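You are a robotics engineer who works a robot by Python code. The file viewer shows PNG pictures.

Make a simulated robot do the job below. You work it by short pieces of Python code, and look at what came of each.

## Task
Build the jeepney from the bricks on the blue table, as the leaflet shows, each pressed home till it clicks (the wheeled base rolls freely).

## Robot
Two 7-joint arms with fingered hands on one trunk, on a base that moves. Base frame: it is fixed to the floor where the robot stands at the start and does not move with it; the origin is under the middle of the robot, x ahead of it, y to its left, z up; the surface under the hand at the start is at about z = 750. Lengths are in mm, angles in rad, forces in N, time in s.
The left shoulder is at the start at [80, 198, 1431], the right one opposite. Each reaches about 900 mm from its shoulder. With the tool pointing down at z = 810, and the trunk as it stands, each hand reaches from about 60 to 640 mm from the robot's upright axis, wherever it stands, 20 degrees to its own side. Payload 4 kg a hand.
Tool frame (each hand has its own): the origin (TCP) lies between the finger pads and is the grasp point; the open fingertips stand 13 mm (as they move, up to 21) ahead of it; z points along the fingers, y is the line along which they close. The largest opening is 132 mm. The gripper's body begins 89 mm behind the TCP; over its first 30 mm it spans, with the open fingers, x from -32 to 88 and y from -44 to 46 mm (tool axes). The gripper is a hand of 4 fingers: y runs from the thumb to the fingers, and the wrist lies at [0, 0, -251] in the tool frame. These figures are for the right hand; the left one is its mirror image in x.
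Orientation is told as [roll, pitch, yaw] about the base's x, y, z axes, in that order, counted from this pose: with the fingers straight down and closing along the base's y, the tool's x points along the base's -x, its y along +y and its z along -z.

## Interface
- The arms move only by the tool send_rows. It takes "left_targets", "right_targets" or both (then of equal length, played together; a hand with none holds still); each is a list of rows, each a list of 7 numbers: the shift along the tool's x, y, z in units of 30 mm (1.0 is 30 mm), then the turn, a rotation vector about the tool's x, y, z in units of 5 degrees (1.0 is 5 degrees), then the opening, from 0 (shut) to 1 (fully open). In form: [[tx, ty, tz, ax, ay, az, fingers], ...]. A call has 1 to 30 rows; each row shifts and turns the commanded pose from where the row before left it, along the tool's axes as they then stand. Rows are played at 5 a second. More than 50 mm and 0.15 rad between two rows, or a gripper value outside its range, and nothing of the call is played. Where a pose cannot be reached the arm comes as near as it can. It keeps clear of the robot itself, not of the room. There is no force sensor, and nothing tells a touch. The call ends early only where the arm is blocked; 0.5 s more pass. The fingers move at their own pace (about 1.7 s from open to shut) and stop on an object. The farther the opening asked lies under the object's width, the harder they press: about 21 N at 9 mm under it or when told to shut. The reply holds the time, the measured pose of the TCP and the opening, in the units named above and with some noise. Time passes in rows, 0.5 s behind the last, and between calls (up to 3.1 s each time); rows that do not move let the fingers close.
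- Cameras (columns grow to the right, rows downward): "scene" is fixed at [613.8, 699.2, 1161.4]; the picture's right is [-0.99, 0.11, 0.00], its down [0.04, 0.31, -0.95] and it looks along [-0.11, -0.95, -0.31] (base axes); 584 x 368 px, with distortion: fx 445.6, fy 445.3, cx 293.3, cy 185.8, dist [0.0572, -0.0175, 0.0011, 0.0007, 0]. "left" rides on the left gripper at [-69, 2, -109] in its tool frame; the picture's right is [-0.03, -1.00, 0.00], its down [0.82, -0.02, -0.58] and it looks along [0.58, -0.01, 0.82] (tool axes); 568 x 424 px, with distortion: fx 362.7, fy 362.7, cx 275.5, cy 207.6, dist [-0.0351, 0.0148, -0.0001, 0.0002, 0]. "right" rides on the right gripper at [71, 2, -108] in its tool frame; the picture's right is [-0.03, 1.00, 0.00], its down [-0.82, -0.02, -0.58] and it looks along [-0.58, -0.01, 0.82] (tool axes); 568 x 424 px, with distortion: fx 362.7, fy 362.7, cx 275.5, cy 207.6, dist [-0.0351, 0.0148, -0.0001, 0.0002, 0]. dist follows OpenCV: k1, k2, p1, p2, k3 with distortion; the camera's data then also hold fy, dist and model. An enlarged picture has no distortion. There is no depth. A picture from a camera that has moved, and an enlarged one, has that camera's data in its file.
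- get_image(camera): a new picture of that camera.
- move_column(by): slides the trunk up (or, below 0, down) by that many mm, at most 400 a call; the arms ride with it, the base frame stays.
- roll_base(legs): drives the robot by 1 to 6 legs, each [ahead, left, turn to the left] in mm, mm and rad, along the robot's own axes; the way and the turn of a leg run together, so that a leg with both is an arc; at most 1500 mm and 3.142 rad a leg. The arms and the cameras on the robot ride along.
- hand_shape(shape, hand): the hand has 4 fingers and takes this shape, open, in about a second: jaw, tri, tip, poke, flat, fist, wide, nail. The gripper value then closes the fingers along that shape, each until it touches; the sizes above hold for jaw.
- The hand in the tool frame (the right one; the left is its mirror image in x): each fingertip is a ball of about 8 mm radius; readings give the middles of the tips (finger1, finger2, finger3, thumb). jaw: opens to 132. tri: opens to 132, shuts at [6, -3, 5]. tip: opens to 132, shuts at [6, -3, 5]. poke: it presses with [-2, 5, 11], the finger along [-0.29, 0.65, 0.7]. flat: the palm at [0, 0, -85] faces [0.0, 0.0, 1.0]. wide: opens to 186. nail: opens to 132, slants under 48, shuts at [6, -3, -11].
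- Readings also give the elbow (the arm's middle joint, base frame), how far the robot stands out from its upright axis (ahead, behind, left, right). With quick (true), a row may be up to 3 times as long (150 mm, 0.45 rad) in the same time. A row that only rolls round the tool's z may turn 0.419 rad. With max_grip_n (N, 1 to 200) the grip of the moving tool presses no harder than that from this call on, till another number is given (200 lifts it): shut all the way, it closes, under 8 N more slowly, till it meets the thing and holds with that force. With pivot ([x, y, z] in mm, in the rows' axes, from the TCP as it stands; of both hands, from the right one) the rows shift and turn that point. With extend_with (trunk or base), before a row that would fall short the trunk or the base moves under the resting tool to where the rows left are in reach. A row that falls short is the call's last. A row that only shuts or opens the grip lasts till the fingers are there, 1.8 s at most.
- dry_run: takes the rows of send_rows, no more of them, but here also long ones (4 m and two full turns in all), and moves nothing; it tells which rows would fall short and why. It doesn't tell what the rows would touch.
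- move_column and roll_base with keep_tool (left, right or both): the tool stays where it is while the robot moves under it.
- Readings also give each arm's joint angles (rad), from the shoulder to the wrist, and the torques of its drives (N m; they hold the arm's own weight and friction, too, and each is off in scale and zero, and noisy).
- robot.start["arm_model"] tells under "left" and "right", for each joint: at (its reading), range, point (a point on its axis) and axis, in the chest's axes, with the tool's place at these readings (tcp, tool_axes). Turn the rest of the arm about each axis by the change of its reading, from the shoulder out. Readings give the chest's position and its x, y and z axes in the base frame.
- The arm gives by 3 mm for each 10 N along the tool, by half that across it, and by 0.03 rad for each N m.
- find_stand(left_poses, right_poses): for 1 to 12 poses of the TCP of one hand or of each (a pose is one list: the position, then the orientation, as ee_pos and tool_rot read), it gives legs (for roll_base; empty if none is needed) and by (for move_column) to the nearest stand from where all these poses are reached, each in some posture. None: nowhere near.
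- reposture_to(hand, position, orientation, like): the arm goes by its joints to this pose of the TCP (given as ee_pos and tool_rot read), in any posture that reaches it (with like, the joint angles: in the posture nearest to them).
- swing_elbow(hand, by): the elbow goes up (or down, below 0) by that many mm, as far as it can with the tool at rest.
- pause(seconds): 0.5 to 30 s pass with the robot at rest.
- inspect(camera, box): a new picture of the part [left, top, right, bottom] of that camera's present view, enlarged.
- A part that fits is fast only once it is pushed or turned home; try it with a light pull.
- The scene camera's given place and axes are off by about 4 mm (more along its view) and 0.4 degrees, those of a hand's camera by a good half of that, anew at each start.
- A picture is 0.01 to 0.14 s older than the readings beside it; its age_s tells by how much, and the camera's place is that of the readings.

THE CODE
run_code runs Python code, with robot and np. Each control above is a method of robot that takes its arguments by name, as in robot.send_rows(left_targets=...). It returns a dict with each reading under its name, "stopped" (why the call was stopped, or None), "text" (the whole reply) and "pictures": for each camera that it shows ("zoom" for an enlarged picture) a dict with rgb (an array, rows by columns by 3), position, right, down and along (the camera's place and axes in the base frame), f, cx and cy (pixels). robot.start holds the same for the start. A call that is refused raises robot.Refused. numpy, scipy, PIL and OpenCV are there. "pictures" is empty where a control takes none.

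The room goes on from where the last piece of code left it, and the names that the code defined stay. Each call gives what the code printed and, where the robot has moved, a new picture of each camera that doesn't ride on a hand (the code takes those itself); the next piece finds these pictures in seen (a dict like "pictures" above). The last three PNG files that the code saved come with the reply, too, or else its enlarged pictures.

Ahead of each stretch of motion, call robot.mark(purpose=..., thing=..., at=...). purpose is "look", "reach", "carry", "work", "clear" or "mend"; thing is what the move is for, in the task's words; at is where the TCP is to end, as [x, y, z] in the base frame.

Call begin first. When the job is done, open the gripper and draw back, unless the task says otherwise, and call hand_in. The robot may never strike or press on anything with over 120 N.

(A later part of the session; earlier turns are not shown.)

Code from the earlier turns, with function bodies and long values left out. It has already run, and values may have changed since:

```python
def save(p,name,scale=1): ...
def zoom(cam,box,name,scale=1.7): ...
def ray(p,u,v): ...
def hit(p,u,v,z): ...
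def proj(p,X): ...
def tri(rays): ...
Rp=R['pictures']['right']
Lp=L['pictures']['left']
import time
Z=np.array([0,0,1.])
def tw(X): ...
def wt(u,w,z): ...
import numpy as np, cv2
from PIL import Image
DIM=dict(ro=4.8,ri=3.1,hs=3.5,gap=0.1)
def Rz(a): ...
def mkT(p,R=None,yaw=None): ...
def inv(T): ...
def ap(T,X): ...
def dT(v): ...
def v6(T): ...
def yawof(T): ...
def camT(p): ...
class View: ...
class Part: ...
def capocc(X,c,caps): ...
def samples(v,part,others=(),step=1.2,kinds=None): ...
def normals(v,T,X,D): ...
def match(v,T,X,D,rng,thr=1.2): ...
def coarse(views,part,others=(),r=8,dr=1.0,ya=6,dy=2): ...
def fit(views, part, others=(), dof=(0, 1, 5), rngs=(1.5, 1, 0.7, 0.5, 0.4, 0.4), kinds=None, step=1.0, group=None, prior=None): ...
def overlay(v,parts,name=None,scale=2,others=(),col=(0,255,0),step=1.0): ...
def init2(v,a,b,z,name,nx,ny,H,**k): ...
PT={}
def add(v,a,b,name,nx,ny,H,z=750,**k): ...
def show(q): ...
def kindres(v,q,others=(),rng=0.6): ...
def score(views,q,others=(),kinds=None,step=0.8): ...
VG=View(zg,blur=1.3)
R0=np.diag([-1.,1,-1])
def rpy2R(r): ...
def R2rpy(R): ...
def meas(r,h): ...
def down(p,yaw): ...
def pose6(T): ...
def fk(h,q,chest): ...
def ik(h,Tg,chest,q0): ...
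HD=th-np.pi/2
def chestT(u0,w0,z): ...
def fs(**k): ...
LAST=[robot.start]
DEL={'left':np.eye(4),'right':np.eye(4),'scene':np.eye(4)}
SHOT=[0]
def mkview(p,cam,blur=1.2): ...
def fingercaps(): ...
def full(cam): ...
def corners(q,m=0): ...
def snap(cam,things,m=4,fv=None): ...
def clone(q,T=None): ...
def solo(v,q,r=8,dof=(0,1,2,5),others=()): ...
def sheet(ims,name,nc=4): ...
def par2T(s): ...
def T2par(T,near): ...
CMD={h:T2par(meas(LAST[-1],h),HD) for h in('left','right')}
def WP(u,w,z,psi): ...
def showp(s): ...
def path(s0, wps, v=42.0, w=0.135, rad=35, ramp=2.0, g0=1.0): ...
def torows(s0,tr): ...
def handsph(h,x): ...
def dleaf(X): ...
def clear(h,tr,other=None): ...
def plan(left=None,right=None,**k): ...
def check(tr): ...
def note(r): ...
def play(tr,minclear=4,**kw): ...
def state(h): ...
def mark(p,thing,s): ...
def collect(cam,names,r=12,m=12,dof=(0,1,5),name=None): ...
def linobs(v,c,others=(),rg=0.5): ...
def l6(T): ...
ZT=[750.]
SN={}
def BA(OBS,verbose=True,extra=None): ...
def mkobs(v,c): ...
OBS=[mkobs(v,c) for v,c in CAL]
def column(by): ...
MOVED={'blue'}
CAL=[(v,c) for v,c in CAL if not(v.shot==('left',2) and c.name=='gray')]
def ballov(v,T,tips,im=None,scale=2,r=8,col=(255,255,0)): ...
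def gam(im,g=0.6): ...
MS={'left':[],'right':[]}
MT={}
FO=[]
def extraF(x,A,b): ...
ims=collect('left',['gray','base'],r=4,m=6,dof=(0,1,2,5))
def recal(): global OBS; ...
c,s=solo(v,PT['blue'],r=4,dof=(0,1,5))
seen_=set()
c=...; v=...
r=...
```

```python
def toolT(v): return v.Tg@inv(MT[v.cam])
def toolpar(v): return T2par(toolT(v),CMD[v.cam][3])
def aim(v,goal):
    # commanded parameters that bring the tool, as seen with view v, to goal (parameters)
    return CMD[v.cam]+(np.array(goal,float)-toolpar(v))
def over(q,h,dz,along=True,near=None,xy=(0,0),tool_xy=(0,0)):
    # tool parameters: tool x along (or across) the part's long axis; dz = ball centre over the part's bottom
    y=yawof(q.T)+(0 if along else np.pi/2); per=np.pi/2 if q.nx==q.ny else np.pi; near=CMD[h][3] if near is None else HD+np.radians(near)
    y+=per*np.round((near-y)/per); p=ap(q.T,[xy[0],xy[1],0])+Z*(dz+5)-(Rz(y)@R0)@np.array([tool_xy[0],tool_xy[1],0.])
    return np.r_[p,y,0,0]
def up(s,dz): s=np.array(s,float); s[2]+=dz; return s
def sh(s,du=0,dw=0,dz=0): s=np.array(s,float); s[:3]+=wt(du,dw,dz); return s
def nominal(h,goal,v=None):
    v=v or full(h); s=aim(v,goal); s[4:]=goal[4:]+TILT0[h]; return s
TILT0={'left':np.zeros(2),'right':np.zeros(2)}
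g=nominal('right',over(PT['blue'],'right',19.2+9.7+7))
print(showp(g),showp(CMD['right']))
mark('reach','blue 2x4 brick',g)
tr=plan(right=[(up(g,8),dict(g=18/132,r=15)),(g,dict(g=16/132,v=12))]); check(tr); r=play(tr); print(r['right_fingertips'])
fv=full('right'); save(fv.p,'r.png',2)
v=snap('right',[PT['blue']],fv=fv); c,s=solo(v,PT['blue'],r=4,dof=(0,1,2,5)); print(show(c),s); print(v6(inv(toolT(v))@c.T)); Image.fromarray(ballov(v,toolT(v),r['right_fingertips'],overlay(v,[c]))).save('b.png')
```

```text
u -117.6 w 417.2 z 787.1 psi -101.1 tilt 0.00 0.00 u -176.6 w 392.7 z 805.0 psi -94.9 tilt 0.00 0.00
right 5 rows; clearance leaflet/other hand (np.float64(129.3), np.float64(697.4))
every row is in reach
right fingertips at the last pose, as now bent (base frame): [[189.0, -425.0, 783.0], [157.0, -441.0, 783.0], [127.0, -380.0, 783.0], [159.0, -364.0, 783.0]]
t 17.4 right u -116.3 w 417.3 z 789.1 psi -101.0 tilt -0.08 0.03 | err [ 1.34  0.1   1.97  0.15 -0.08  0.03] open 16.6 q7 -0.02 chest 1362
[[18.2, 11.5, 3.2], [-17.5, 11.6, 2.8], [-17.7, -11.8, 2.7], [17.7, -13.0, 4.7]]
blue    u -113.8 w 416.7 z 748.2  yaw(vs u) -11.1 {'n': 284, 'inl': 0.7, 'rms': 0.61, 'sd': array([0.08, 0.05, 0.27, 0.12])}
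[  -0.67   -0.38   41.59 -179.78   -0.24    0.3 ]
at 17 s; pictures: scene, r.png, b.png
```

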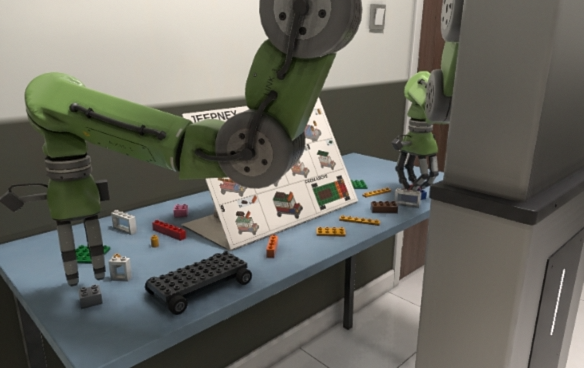

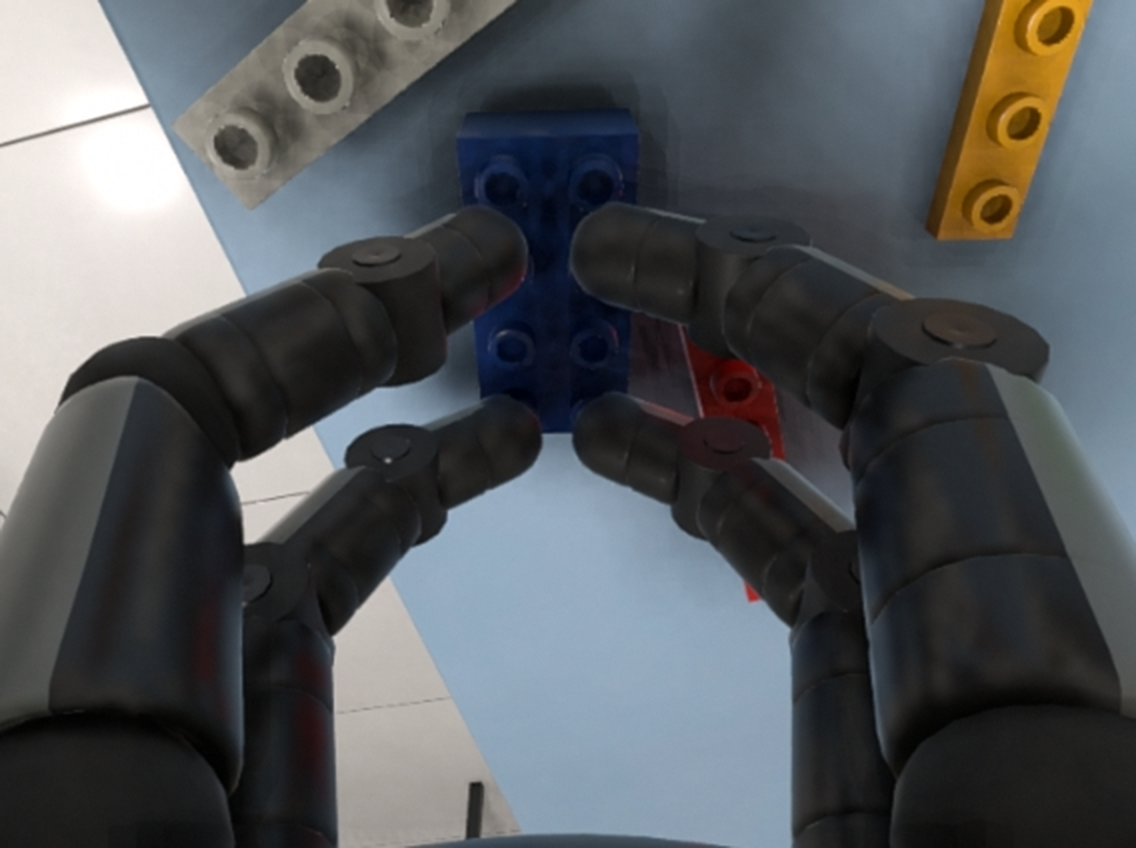

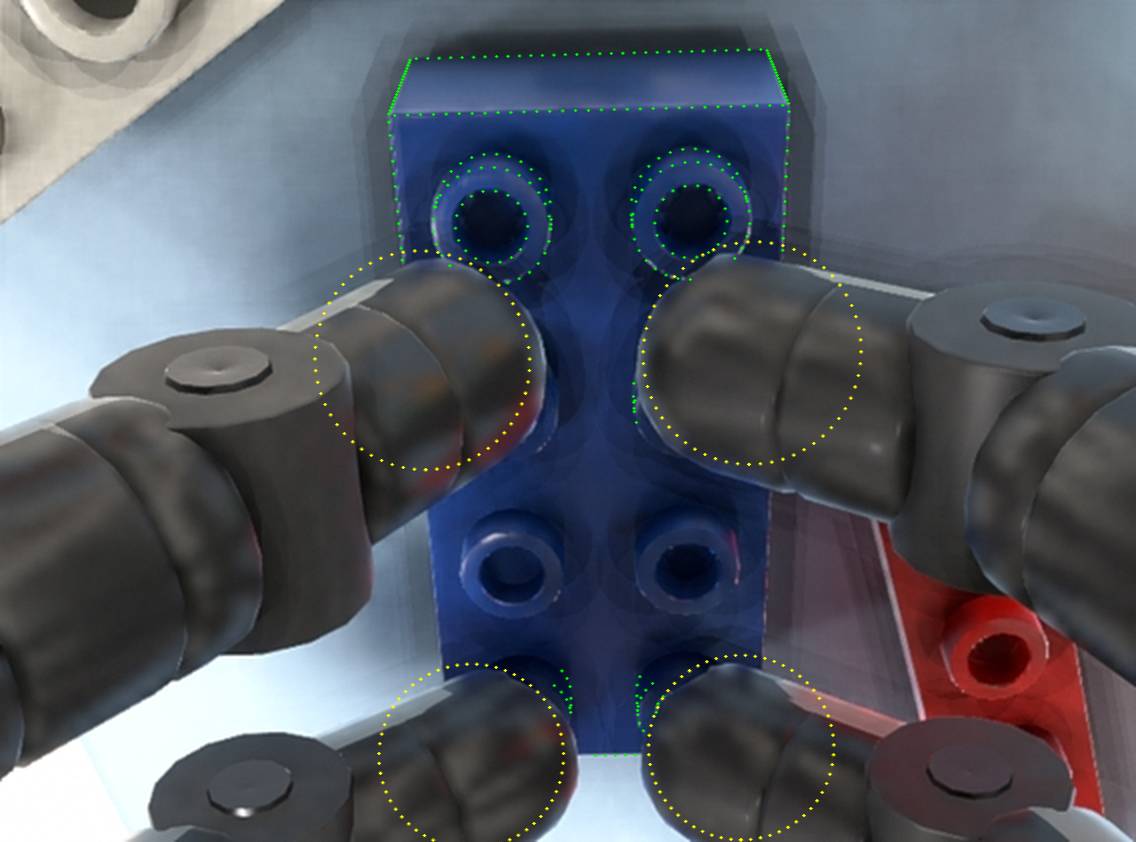

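```python
fv=full('right'); v=snap('right',[PT['blue']],fv=fv)
tips=[[sx*18,sy*16,5] for sx in(1,-1) for sy in(1,-1)]
Image.fromarray(ballov(v,toolT(v),tips)).save('b.png')
r=robot.pause(seconds=0.5); note(r); print(r['right_fingertips'],r['right_gripper_width'],r['left_fingertips'],r['clock'])
```

```text
[[17.9, 15.3, 5.4], [-17.8, 15.5, 4.9], [-18.1, -16.5, 4.9], [17.4, -15.6, 5.4]] 15.8 [[-17.6, 34.5, 4.9], [18.1, 33.5, 5.3], [18.0, -34.4, 4.4], [-18.4, -33.9, 4.7]] 17.9
at 18 s; pictures: scene, b.png
```

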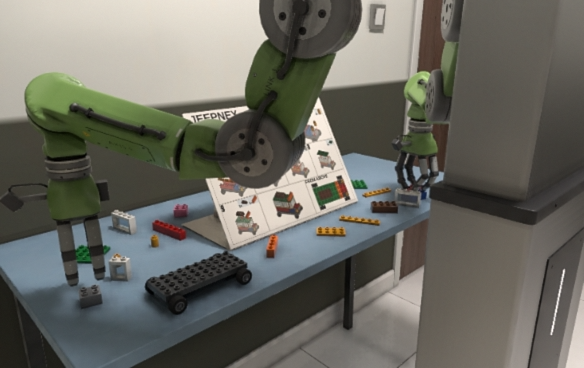

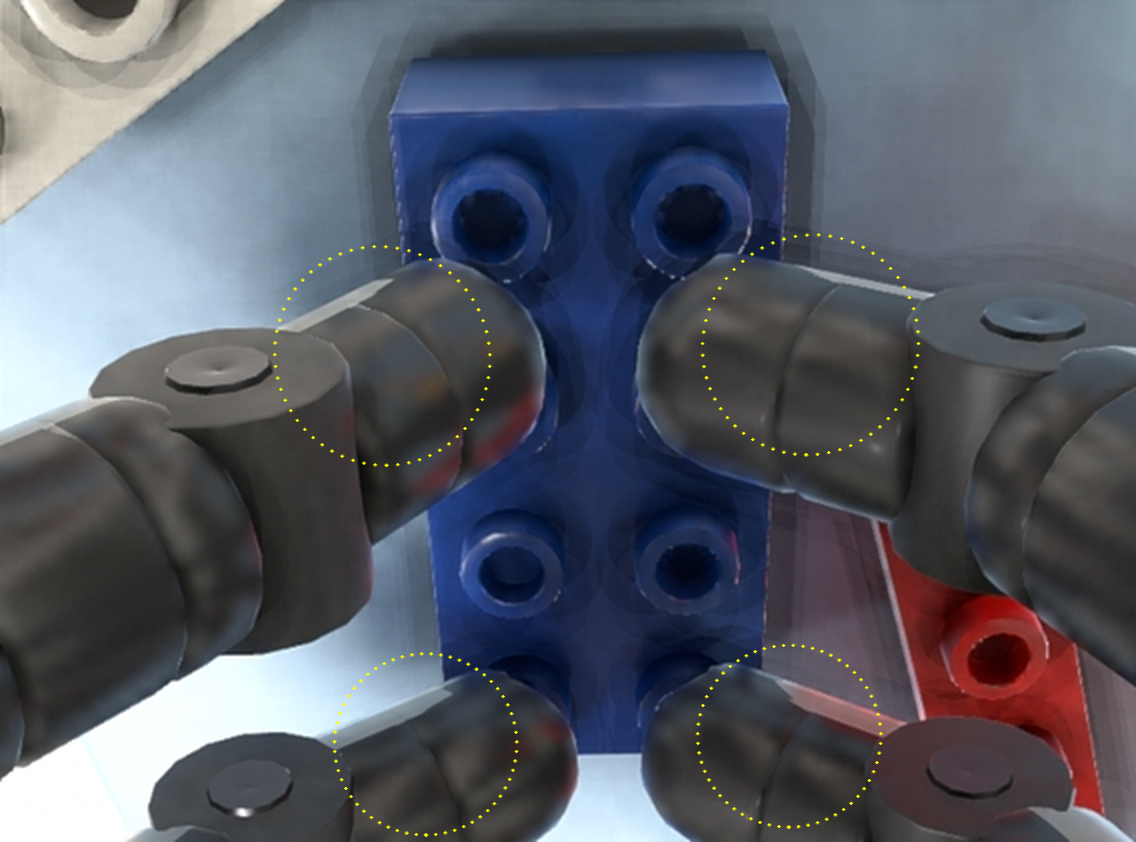

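```python
def locate(h,q,r=4,dof=(0,1,2,5),others=None,name=None,m=4):
    fv=full(h); v=snap(h,[q],m=m+r/2,fv=fv); c,s=solo(v,q,r=r,dof=dof,others=PT.values() if others is None else others)
    print(h,show(c),'n',s['n'],'inl',s['inl'],'rms',s['rms'],'| in tool',v6(inv(toolT(v))@c.T)[:3] if h!='scene' else '')
    if name:
        im=overlay(v,[c],others=[o for o in (PT.values() if others is None else others) if o.name!=q.name])
        if h!='scene': im=ballov(v,toolT(v),LAST[-1][h+'_fingertips'],im)
        Image.fromarray(im).save(name)
    return v,c
v,c=locate('right',PT['blue']); PT['blue'].T=c.T
g=nominal('right',over(c,'right',19.2+9.3),v); e=sh(g,-18,-25)
mark('mend','blue 2x4 brick (slide it clear of its neighbours)',e)
tr=plan(right=[(g,dict(v=6,r=0)),(e,dict(v=10,r=0)),(up(e,4),dict(v=5,r=0)),(up(e,5),dict(g=46/132))]); r=play(tr)
PT['blue'].T[:3,3]+=wt(-18,-25,0)
print(r['right_fingertips'])
save(full('right').p,'r.png',2)
v,c=locate('right',PT['blue'],r=7,name='b.png')
```

```text
right blue    u -114.3 w 416.8 z 750.4  yaw(vs u) -11.2 n 413 inl 0.73 rms 0.57 | in tool [-1.35 -0.38 40.72]
t 20.3 right u -135.2 w 390.5 z 785.5 psi -101.4 tilt 0.05 0.02 | err [ 1.83 -1.2   0.58 -0.06  0.05  0.02] open 45.4 q7 -0.11 chest 1359
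[[17.4, 31.0, 5.1], [-17.8, 31.5, 5.1], [-17.7, -30.7, 4.8], [17.7, -31.2, 4.4]]
right blue    u -133.5 w 392.8 z 749.0  yaw(vs u) -11.4 n 782 inl 0.71 rms 0.59 | in tool [ 0.17  1.51 38.21]
at 20 s; pictures: scene, r.png, b.png
```

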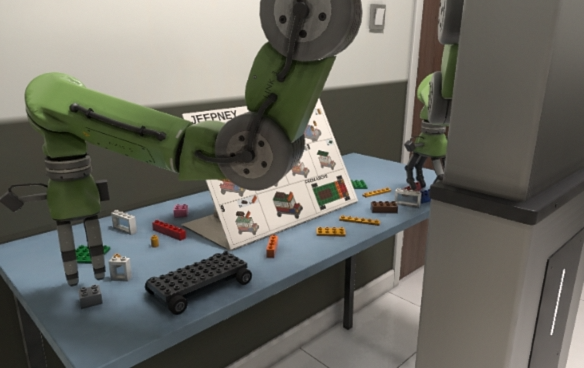

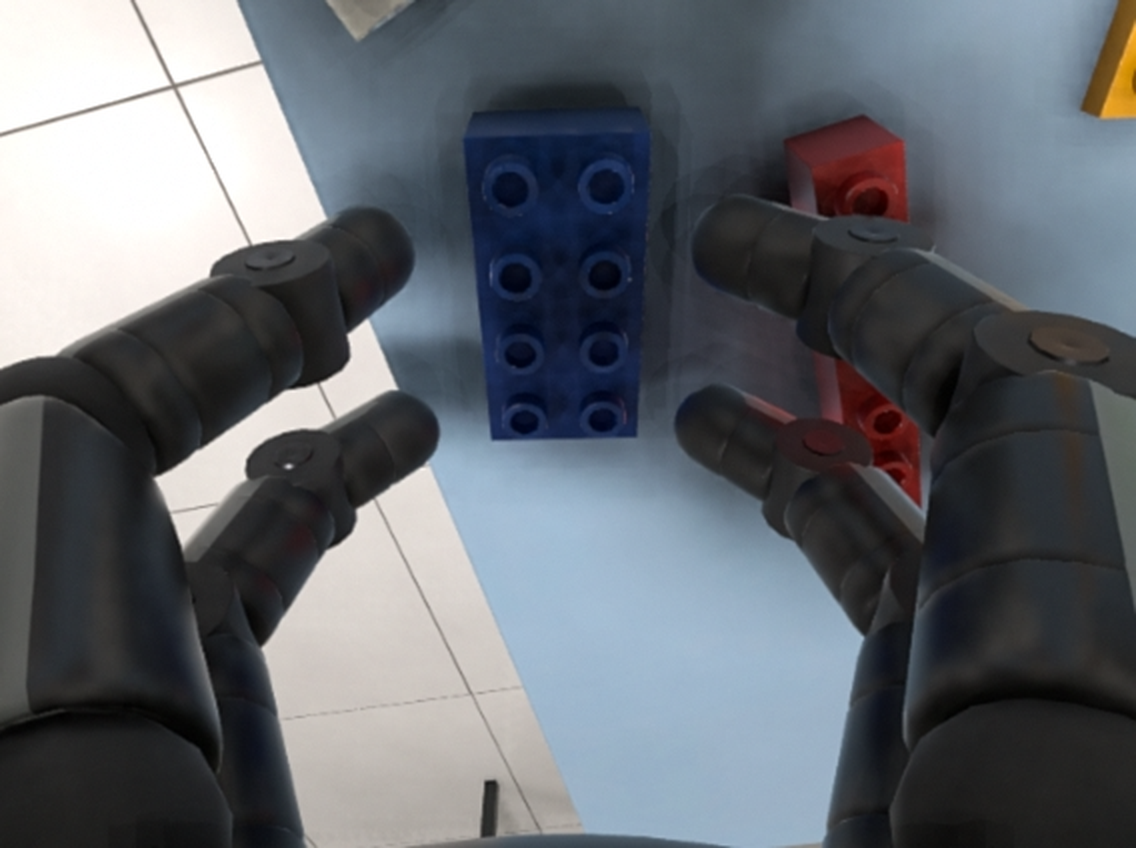

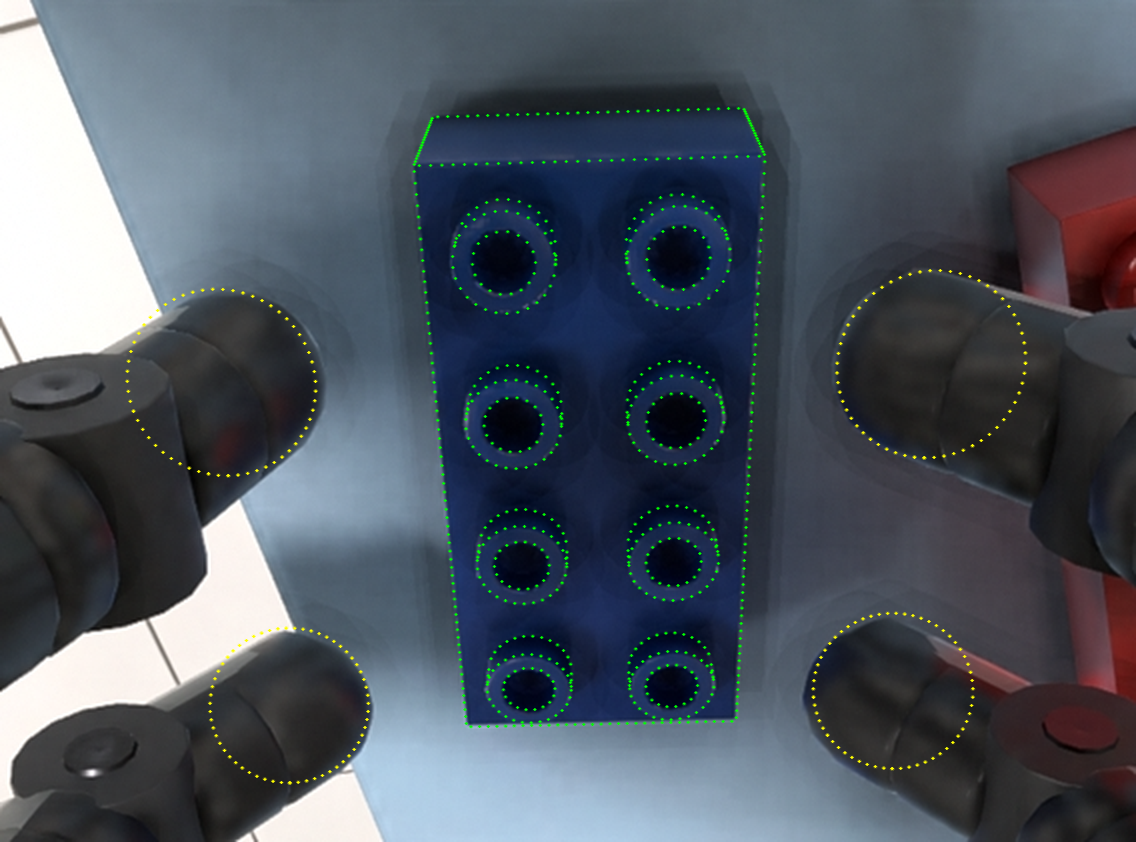

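```python
PT['blue'].T=c.T
gR=nominal('right',over(c,'right',15.0),v)
vl,cl=locate('left',PT['gray'],r=3)
gL=nominal('left',over(cl,'left',15.0,tool_xy=(18,0)),vl)
print(showp(gR),'|',showp(gL))
def grip(left=None,right=None,n=1,**kw):
    tr={h:np.array([np.r_[CMD[h],g/132]]*n) for h,g in(('left',left),('right',right)) if g is not None}
    return play(tr,minclear=-99,**kw)
mark('reach','blue 2x4 brick and grey 2x2 brick',gR)
tr=plan(right=[(up(gR,14),dict(g=41/132,v=8,r=3)),(gR,dict(v=8))],left=[(up(gL,20),dict(g=46/132,v=20,r=8)),(gL,dict(v=10))]); r=play(tr)
v,c=locate('right',PT['blue'],r=2); vl,cl=locate('left',PT['gray'],r=2,name='a.png')
r=grip(left=22,right=22,n=2); print(r['left_fingertips'],r['right_fingertips'])
v,c=locate('right',PT['blue'],r=3,name='b.png',dof=range(6)); vl,cl=locate('left',PT['gray'],r=3,name='c.png',dof=range(6))
print(v6(inv(toolT(v))@c.T@mkT([0,0,0],np.diag([1,-1,-1.]))),v6(inv(toolT(vl))@cl.T@mkT([0,0,0],np.diag([1,-1,-1.]))))
```

```text
left gray    u 711.0 w 513.3 z 747.4  yaw(vs u) 74.4 n 457 inl 0.38 rms 1.01 | in tool [ 0.75 -1.13 70.14]
u -137.1 w 393.1 z 766.7 psi -101.3 tilt 0.00 0.00 | u 728.3 w 519.1 z 764.9 psi 74.4 tilt 0.00 0.00
t 22.0 left u 728.9 w 517.0 z 767.7 psi 74.5 tilt 0.18 0.01 | err [ 0.52 -2.09  2.84  0.15  0.18  0.01] open 46.0 q7 -1.51 chest 1359
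t 22.0 right u -135.2 w 392.1 z 767.9 psi -101.4 tilt 0.05 0.02 | err [ 1.98 -1.    1.19 -0.08  0.05  0.02] open 40.6 q7 -0.14 chest 1359
right blue    u -132.6 w 392.6 z 748.1  yaw(vs u) -11.3 n 782 inl 0.69 rms 0.61 | in tool [ 0.15 -0.28 19.92]
left gray    u 709.8 w 512.5 z 749.1  yaw(vs u) 74.3 n 455 inl 0.52 rms 0.88 | in tool [19.28 -0.2  17.76]
t 23.9 left u 727.2 w 517.1 z 767.7 psi 74.5 tilt 0.07 -0.03 | err [-1.18 -1.99  2.84  0.15  0.07 -0.03] open 23.7 q7 -1.51 chest 1359
t 23.9 right u -135.5 w 391.9 z 767.7 psi -101.4 tilt 0.10 -0.08 | err [ 1.66 -1.24  0.99 -0.08  0.1  -0.08] open 28.9 q7 -0.14 chest 1359
[[-18.0, 19.0, 4.6], [17.9, 22.2, 5.7], [18.1, -22.3, 6.2], [-18.1, -19.1, 5.0]] [[17.7, 20.9, 4.3], [-18.1, 20.2, 4.0], [-18.0, -21.2, 5.3], [18.2, -21.1, 4.6]]
right blue    u -133.0 w 393.1 z 749.0  yaw(vs u) -11.9 n 619 inl 0.78 rms 0.52 | in tool [ 0.12  0.29 18.8 ]
left gray    u 711.0 w 512.8 z 749.7  yaw(vs u) 74.7 n 327 inl 0.39 rms 0.97 | in tool [17.67  0.15 18.88]
[ 0.12  0.29 18.8  -0.17 -0.56  0.47] [17.67  0.15 18.88 -0.22  0.48 89.96]
at 24 s; pictures: scene, a.png, b.png, c.png
```

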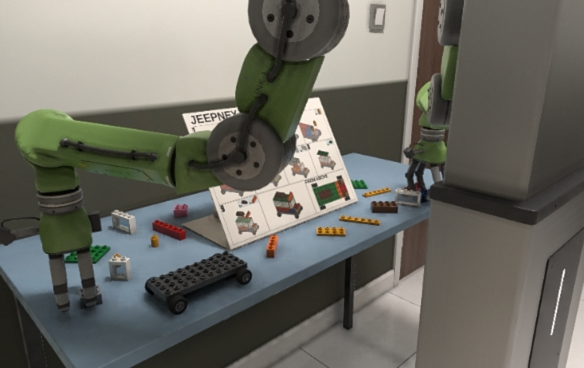

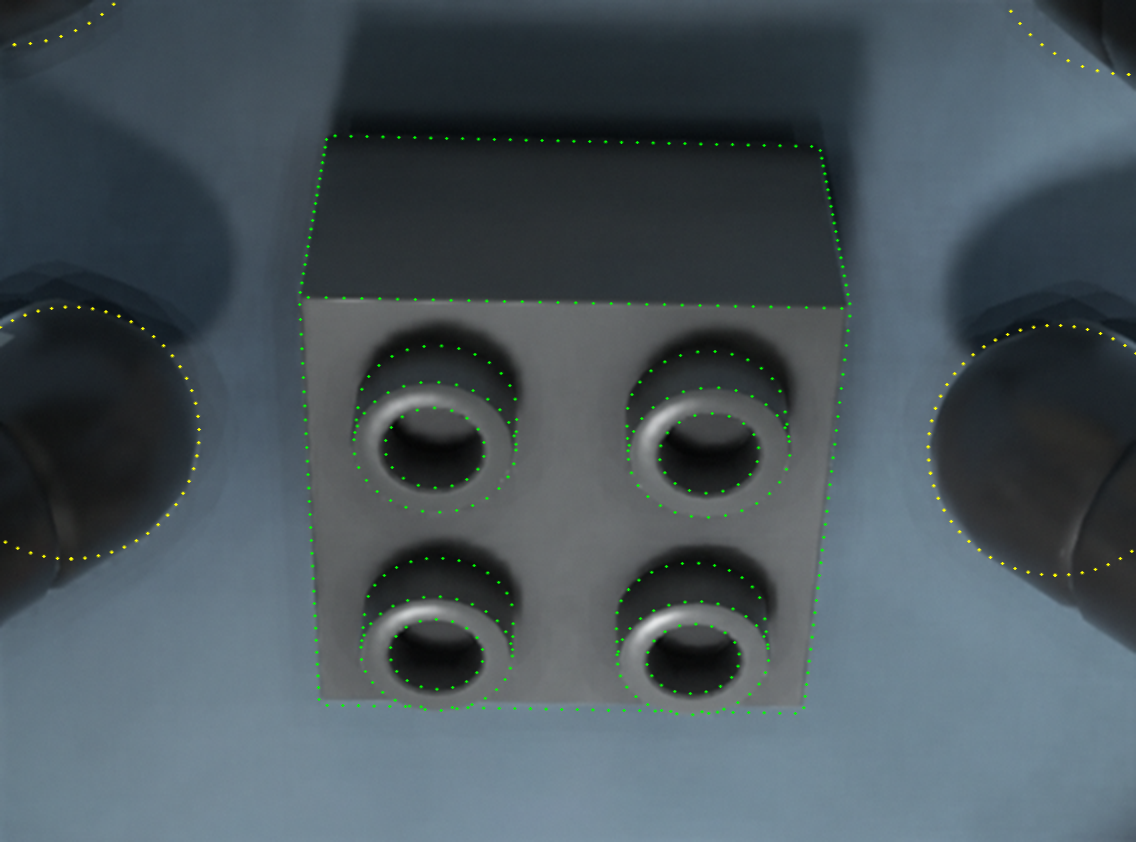

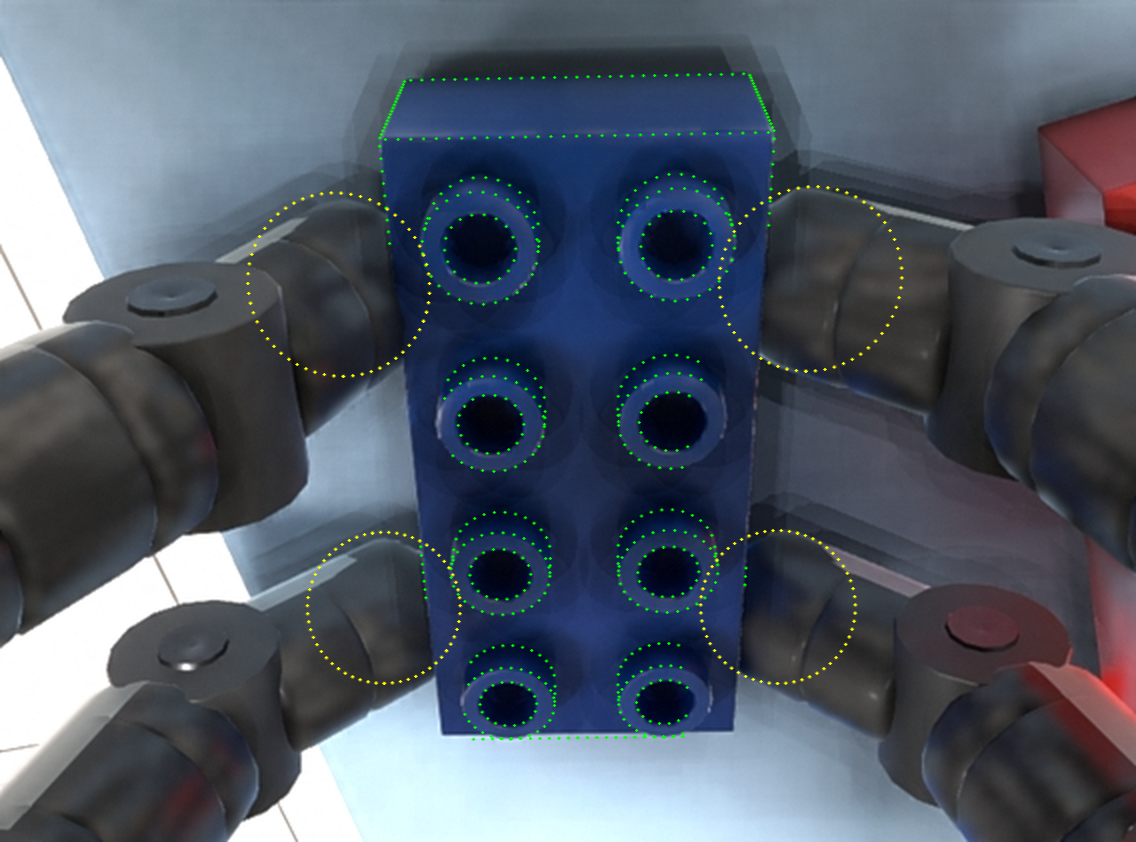

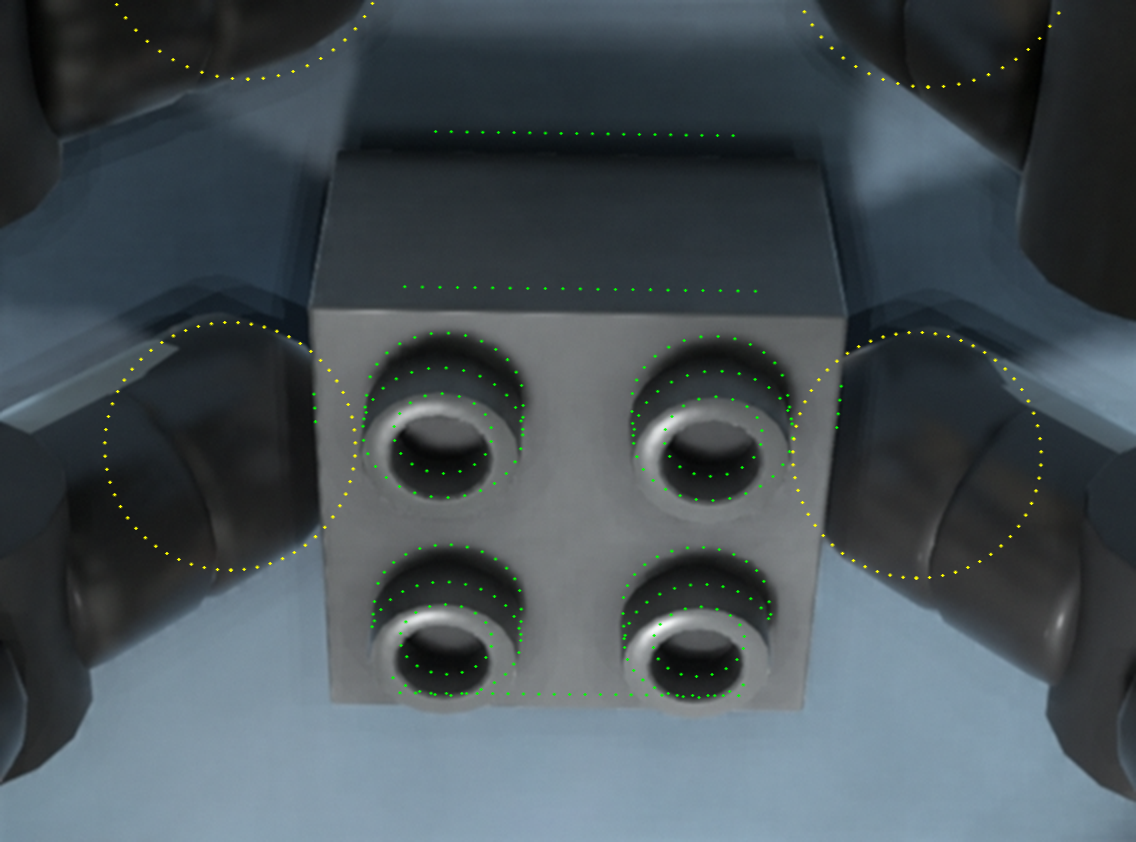

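```python
KW=np.array([2.5,2.0,1.5,0.7,1.0,0.25,0.5])
def fingerlinks(t):
    t=np.array(t,float); s=np.sign(t[1]); y=abs(t[1])
    al=np.radians(np.interp(y,[8,33.7,74],[45,34,2])); d=t+22*np.array([0,s*np.sin(al),-np.cos(al)])
    m=np.array([t[0],s*np.interp(y,[8,33.7,74],[42,53,62]),np.interp(y,[8,33.7,74],[-41,-44,-48])]); b=np.array([t[0],s*32,-85.])
    return t,d,m,b
def fingercaps(Ts=None):
    r=LAST[-1]; caps=[]
    for h in('left','right'):
        T=(Ts or {}).get(h,meas(r,h))
        for t in r[h+'_fingertips']:
            t,d,m,b=fingerlinks(t); t0=t+(d-t)*0.12+np.array([0,np.sign(t[1])*1.5,0])
            caps+=[(ap(T,t0),ap(T,d),8.3),(ap(T,d-[2,0,0]),ap(T,d+[2,0,0]),11),(ap(T,d),ap(T,m),10.5),(ap(T,m),ap(T,b),13)]
    return caps
def mkview(p,cam,blur=1.2):
    v=View(p,blur=blur); v.cam=cam; v.Tg=v.T.copy(); v.T=v.Tg@DEL[cam]; v.shot=(cam,SHOT[0]) if cam!='scene' else ('scene',0)
    v.caps=fingercaps({cam:v.Tg@inv(MT[cam])} if cam!='scene' else None); return v
def fit(views,part,others=(),dof=(0,1,5),rngs=(1.5,1,0.7,0.5,0.4,0.4),kinds=None,step=1.0,group=None,prior=None):
    dof=list(dof); G=[part]+list(group or []); rel=[inv(part.T)@q.T for q in G]; T00=part.T.copy(); S=None
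    names={q.name for q in G}; others=[o for o in others if o.name not in names]
    for ir,rg in enumerate(rngs):
        M=[]
        if ir in(0,2): S={(a,b):samples(v,q,list(others)+G,step,kinds) for a,v in enumerate(views) for b,q in enumerate(G)}
        for a,v in enumerate(views):
            k=v.f/np.linalg.norm(part.T[:3,3]-v.T[:3,3])
            for b,(q,Tr) in enumerate(zip(G,rel)):
                X,D,K=S[a,b]
                if len(X)<3: continue
                s=max(rg*k,1.5); t,n,w=match(v,q.T,X,D,s); M.append((v,ap(Tr,X),t,n,w*KW[K],s,KW[K],k))
        for it in range(3):
            res=lambda T:np.concatenate([((v.proj(ap(T,X))-t)*n).sum(1) for v,X,t,n,*_ in M])
            r=res(part.T); w0=np.concatenate([m[4] for m in M]); s=np.concatenate([np.full(len(m[4]),m[5]) for m in M])
            w=w0/(1+(r/(0.35*s))**2)
            J=np.stack([(res(part.T@dT(np.eye(6)[d]*1e-4))-r)/1e-4 for d in dof],1)
            A=J.T@(J*w[:,None]); b=-J.T@(w*r)
            if prior is not None:
                e=l6(inv(T00)@part.T); pr=np.array(prior,float); pr[3:]=np.radians(pr[3:]); L=(3/pr[dof])**2
                A=A+np.diag(L); b=b-L*e[dof]
            dx=np.linalg.solve(A+1e-6*np.eye(len(dof)),b); d6=np.zeros(6); d6[dof]=dx; part.T=part.T@dT(d6)
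            for q,Tr in zip(G,rel): q.T=part.T@Tr
    rms=np.sqrt((w*r*r).sum()/w.sum()); sd=np.sqrt(np.diag(np.linalg.inv(A)))*rms*3
    sd=np.array([x if d<3 else np.degrees(x) for x,d in zip(sd,dof)]); kk=np.concatenate([np.full(len(m[4]),m[7]) for m in M]); kw=np.concatenate([m[6] for m in M])
    tol=np.maximum(0.2*kk,0.8); q=float((np.sqrt(w0*kw)*np.exp(-0.5*(r/tol)**2)).sum()/kw.sum())
    return dict(n=len(r),inl=round(q,2),rms=round(float(rms),2),sd=sd)
def hyps(views,G,others,r,K=4,ya=2,dz=(0,)):
    part=G[0]; names={q.name for q in G}; ot=[o for o in others if o.name not in names]+G
    S=[]
    for v in views:
        Xs=[samples(v,q,ot,1.5) for q in G]; X=np.vstack([ap(inv(part.T)@q.T,x[0]) for q,x in zip(G,Xs)]); D=np.vstack([x[1]@(inv(part.T)@q.T)[:3,:3].T for q,x in zip(G,Xs)]); Kk=np.concatenate([x[2] for x in Xs]).astype(int)
        if len(X)>700: i=np.random.RandomState(0).choice(len(X),700,replace=False); X,D,Kk=X[i],D[i],Kk[i]
        if len(X)>4: S.append((v,X,D,Kk))
    dr=0.3 if r<=3 else (0.4 if r<=6 else 0.7); g=np.arange(-r,r+.01,dr); Gd=np.array([[x,y,0] for x in g for y in g]); C=[]
    for yw in (np.arange(-ya,ya+.01,1.0) if ya else [0]):
        T=part.T@mkT([0,0,0],yaw=np.radians(yw)); sc=np.zeros(len(Gd))
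        for v,X,D,Kk in S:
            uv,n=normals(v,T,X,D); Xw=ap(T,X); ex=v.proj(Xw+part.T[:3,0])-uv; ey=v.proj(Xw+part.T[:3,1])-uv
            q=uv[:,None]+ex[:,None]*Gd[None,:,0:1]+ey[:,None]*Gd[None,:,1:2]
            sc+=(np.sqrt(np.minimum(v.grad(q,n),12))*KW[Kk][:,None]).sum(0)
        for k in np.argsort(-sc)[:60]: C.append((sc[k],Gd[k],yw))
    C.sort(key=lambda c:-c[0]); out=[]
    for s,gd,yw in C:
        if all(np.linalg.norm(gd-o[0])>0.9 for o in out): out.append((gd,yw))
        if len(out)>=K: break
    return [part.T@mkT(gd,yaw=np.radians(yw)) for gd,yw in out]
def rfit(views,G,others=(),r=3,dof=(0,1,2,5),K=4,ya=2,prior=None):
    G=[clone(q) for q in G]; rel=[inv(G[0].T)@q.T for q in G]; rnd=G[0].rnd and len(G)==1; best=None
    dof=[d for d in dof if not(rnd and d==5)]
    for T in hyps(views,G,others,r,K,0 if rnd else ya)+[G[0].T.copy()]:
        H=[clone(q,T@Tr) for q,Tr in zip(G,rel)]
        try: s=fit(views,H[0],others,dof=dof,rngs=(0.9,0.7,0.5,0.4,0.3),group=H[1:],prior=prior)
        except Exception as e: continue
        if best is None or s['inl']>best[1]['inl']: best=(H,s)
    return best
def solo(v,q,r=8,dof=(0,1,2,5),others=(),prior=None):
    H,s=rfit([v],[q],others,r,dof,prior=prior); return H[0],s
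FL=mkT([0,0,0],np.diag([1,-1,-1.]))
t0=time.time()
v,c=locate('right',c,r=3,name='b.png',dof=range(6)); vl,cl=locate('left',cl,r=3,name='c.png',dof=range(6))
print(v6(inv(toolT(v))@c.T@FL),v6(inv(toolT(vl))@cl.T@FL),time.time()-t0)
```

```text
right blue    u -133.0 w 393.1 z 748.8  yaw(vs u) -11.8 n 772 inl 0.73 rms 0.51 | in tool [ 0.06  0.36 18.99]
left gray    u 709.5 w 512.4 z 749.5  yaw(vs u) 74.5 n 455 inl 0.77 rms 0.59 | in tool [19.21  0.12 19.02]
[ 0.06  0.36 18.99 -0.31 -0.56  0.41] [19.21  0.12 19.02 -0.27 -0.19 90.09] 7.238702058792114
at 24 s; pictures: b.png, c.png
```

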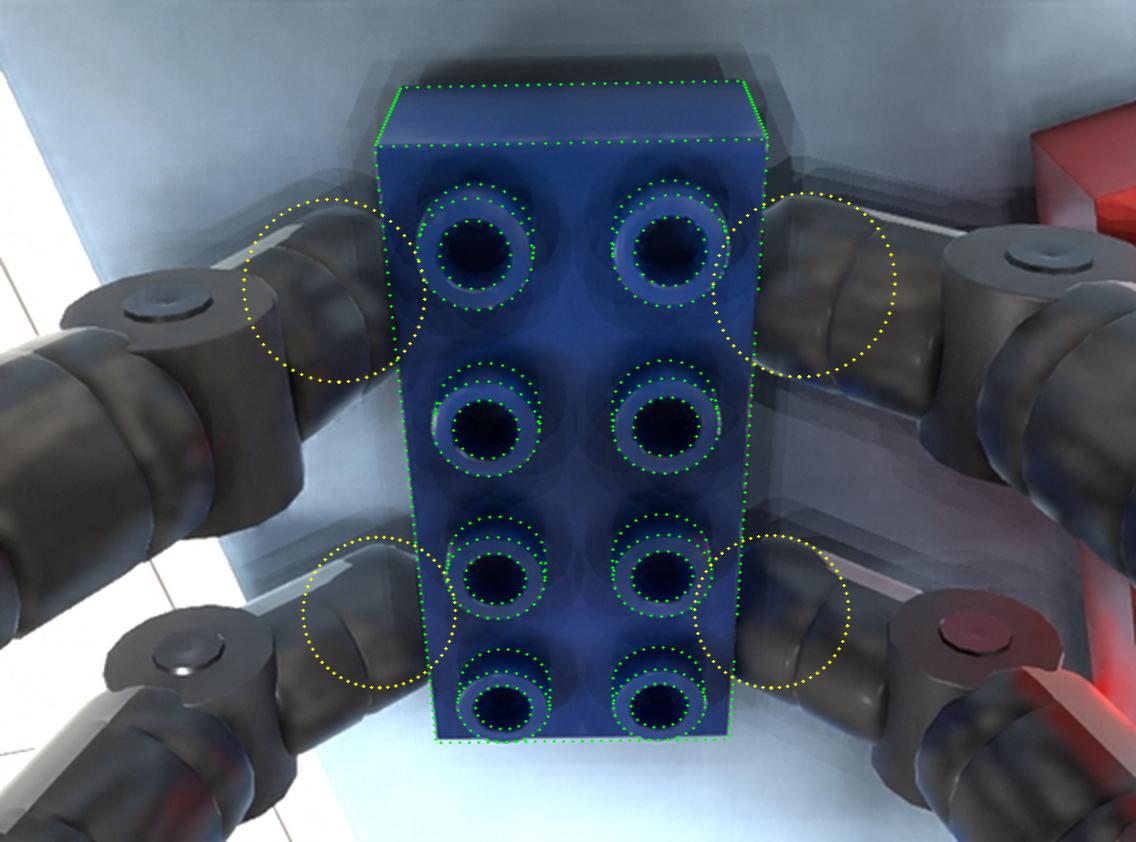

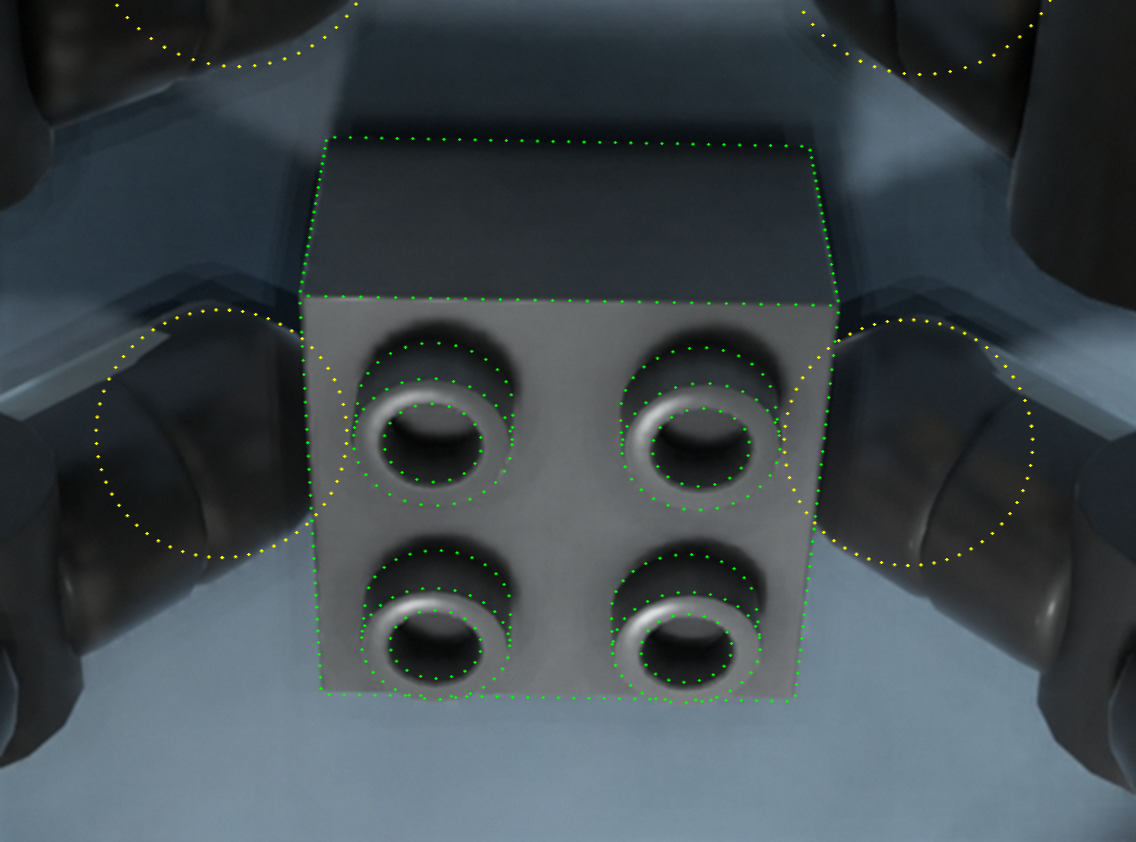

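```python
VG.caps=[]; g2=clone(PT['green2']); H_,s=rfit([VG],[g2],r=8); g2=H_[0]; print(s)
def quality(v,q,dof=range(6)):
    c=clone(q); s=fit([v],c,dof=dof,rngs=(0.6,0.5,0.4,0.4)); 
    X,D,K=samples(v,c,(),0.7); k=v.f/np.linalg.norm(c.T[:3,3]-v.T[:3,3]); t,n,w=match(v,c.T,X,D,0.5*k); uv,_=normals(v,c.T,X,D); r=((t-uv)*n).sum(1)/k
    return round(float((w*KW[K]*np.exp(-0.5*(r/0.15)**2)).sum()/KW[K].sum()),3)
for key,vals in dict(hs=[3.4,3.6,3.8,4.0,4.2],gap=[0,0.1,0.2,0.3],ri=[2.7,2.8,2.9,3.0,3.1],ro=[4.5,4.6,4.7,4.8,4.9]).items():
    out=[]
    for x in vals:
        DIM[key]=x; out.append((x,quality(v,c),quality(vl,cl),quality(VG,g2)))
    DIM[key]=max(out,key=lambda o:sum(o[1:]))[0]; print(key,out)
for H in (18.8,19.0,19.2,19.4,19.6):
    a=clone(c);a.H=H;b=clone(cl);b.H=H; print(H,quality(v,a),quality(vl,b))
for H in (6.0,6.2,6.4,6.6):
    a=clone(g2);a.H=H; print(H,quality(VG,a))
print(DIM)
```

```text
{'n': 1349, 'inl': 0.69, 'rms': 0.5, 'sd': array([0.03, 0.07, 0.12, 0.03])}
hs [(3.4, 0.558, 0.638, 0.557), (3.6, 0.606, 0.661, 0.589), (3.8, 0.642, 0.708, 0.629), (4.0, 0.672, 0.743, 0.668), (4.2, 0.703, 0.756, 0.692)]
gap [(0, 0.667, 0.749, 0.651), (0.1, 0.703, 0.756, 0.692), (0.2, 0.724, 0.756, 0.729), (0.3, 0.726, 0.75, 0.746)]
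ri [(2.7, 0.646, 0.698, 0.609), (2.8, 0.696, 0.727, 0.669), (2.9, 0.726, 0.75, 0.746), (3.0, 0.698, 0.753, 0.743), (3.1, 0.641, 0.73, 0.651)]
ro [(4.5, 0.68, 0.748, 0.753), (4.6, 0.724, 0.757, 0.775), (4.7, 0.731, 0.752, 0.752), (4.8, 0.692, 0.736, 0.711), (4.9, 0.643, 0.712, 0.674)]
18.8 0.738 0.784
19.0 0.731 0.77
19.2 0.724 0.757
19.4 0.718 0.755
19.6 0.713 0.758
6.0 0.81
6.2 0.8
6.4 0.775
6.6 0.75
{'ro': 4.6, 'ri': 2.9, 'hs': 4.2, 'gap': 0.3}
at 24 s; pictures: none, as the robot has not moved
```

```python
vs=snap('scene',[PT['red1']],m=3); rs,_=solo(vs,PT['red1'],r=2,dof=(0,1,5))
for rep in range(2):
  for key,vals in dict(hs=[4.0,4.2,4.4,4.6,4.8],gap=[0.1,0.2,0.3,0.4],ri=[2.85,2.9,2.95,3.0],ro=[4.55,4.6,4.65,4.7,4.75]).items():
    out=[]
    for x in vals:
        DIM[key]=x; out.append((x,quality(v,c),quality(vl,cl),quality(VG,g2),quality(vs,rs,(0,1,2,5))))
    DIM[key]=max(out,key=lambda o:sum(o[1:]))[0]
    if rep: print(key,out)
for H in (18.4,18.6,18.8,19.0,19.2,19.4):
    a=clone(c);a.H=H;b=clone(cl);b.H=H;d=clone(rs);d.H=H; print(H,quality(v,a),quality(vl,b),quality(vs,d,(0,1,2,5)))
for H in (5.8,6.0,6.2,6.4,6.6):
    a=clone(g2);a.H=H; print(H,quality(VG,a))
print(DIM)
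v,c=locate('right',c,r=1,name='b.png',dof=range(6)); vl,cl=locate('left',cl,r=1,name='c.png',dof=range(6))
rs,_=solo(vs,rs,r=1,dof=(0,1,2,5)); _=overlay(vs,[rs],'a.png')
```

```text
hs [(4.0, 0.704, 0.77, 0.739, 0.711), (4.2, 0.728, 0.769, 0.762, 0.716), (4.4, 0.725, 0.728, 0.726, 0.702), (4.6, 0.697, 0.681, 0.645, 0.669), (4.8, 0.653, 0.653, 0.573, 0.642)]
gap [(0.1, 0.707, 0.765, 0.712, 0.706), (0.2, 0.728, 0.769, 0.762, 0.716), (0.3, 0.727, 0.762, 0.783, 0.697), (0.4, 0.705, 0.744, 0.76, 0.646)]
ri [(2.85, 0.722, 0.749, 0.716, 0.729), (2.9, 0.732, 0.761, 0.747, 0.722), (2.95, 0.728, 0.769, 0.762, 0.716), (3.0, 0.712, 0.77, 0.752, 0.71)]
ro [(4.55, 0.699, 0.766, 0.764, 0.717), (4.6, 0.718, 0.77, 0.768, 0.718), (4.65, 0.728, 0.769, 0.762, 0.716), (4.7, 0.725, 0.766, 0.748, 0.715), (4.75, 0.711, 0.76, 0.733, 0.716)]
18.4 0.745 0.803 0.587
18.6 0.744 0.804 0.646
18.8 0.741 0.797 0.722
19.0 0.735 0.785 0.747
19.2 0.728 0.769 0.716
19.4 0.72 0.759 0.64
5.8 0.78
6.0 0.801
6.2 0.789
6.4 0.762
6.6 0.737
{'ro': 4.65, 'ri': 2.95, 'hs': 4.2, 'gap': 0.2}
right blue    u -132.8 w 393.1 z 748.7  yaw(vs u) -11.9 n 785 inl 0.8 rms 0.44 | in tool [ 0.25  0.31 19.13]
left gray    u 710.1 w 512.6 z 750.0  yaw(vs u) 74.6 n 455 inl 0.85 rms 0.5 | in tool [18.61  0.12 18.53]
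at 24 s; pictures: b.png, c.png, a.png
```

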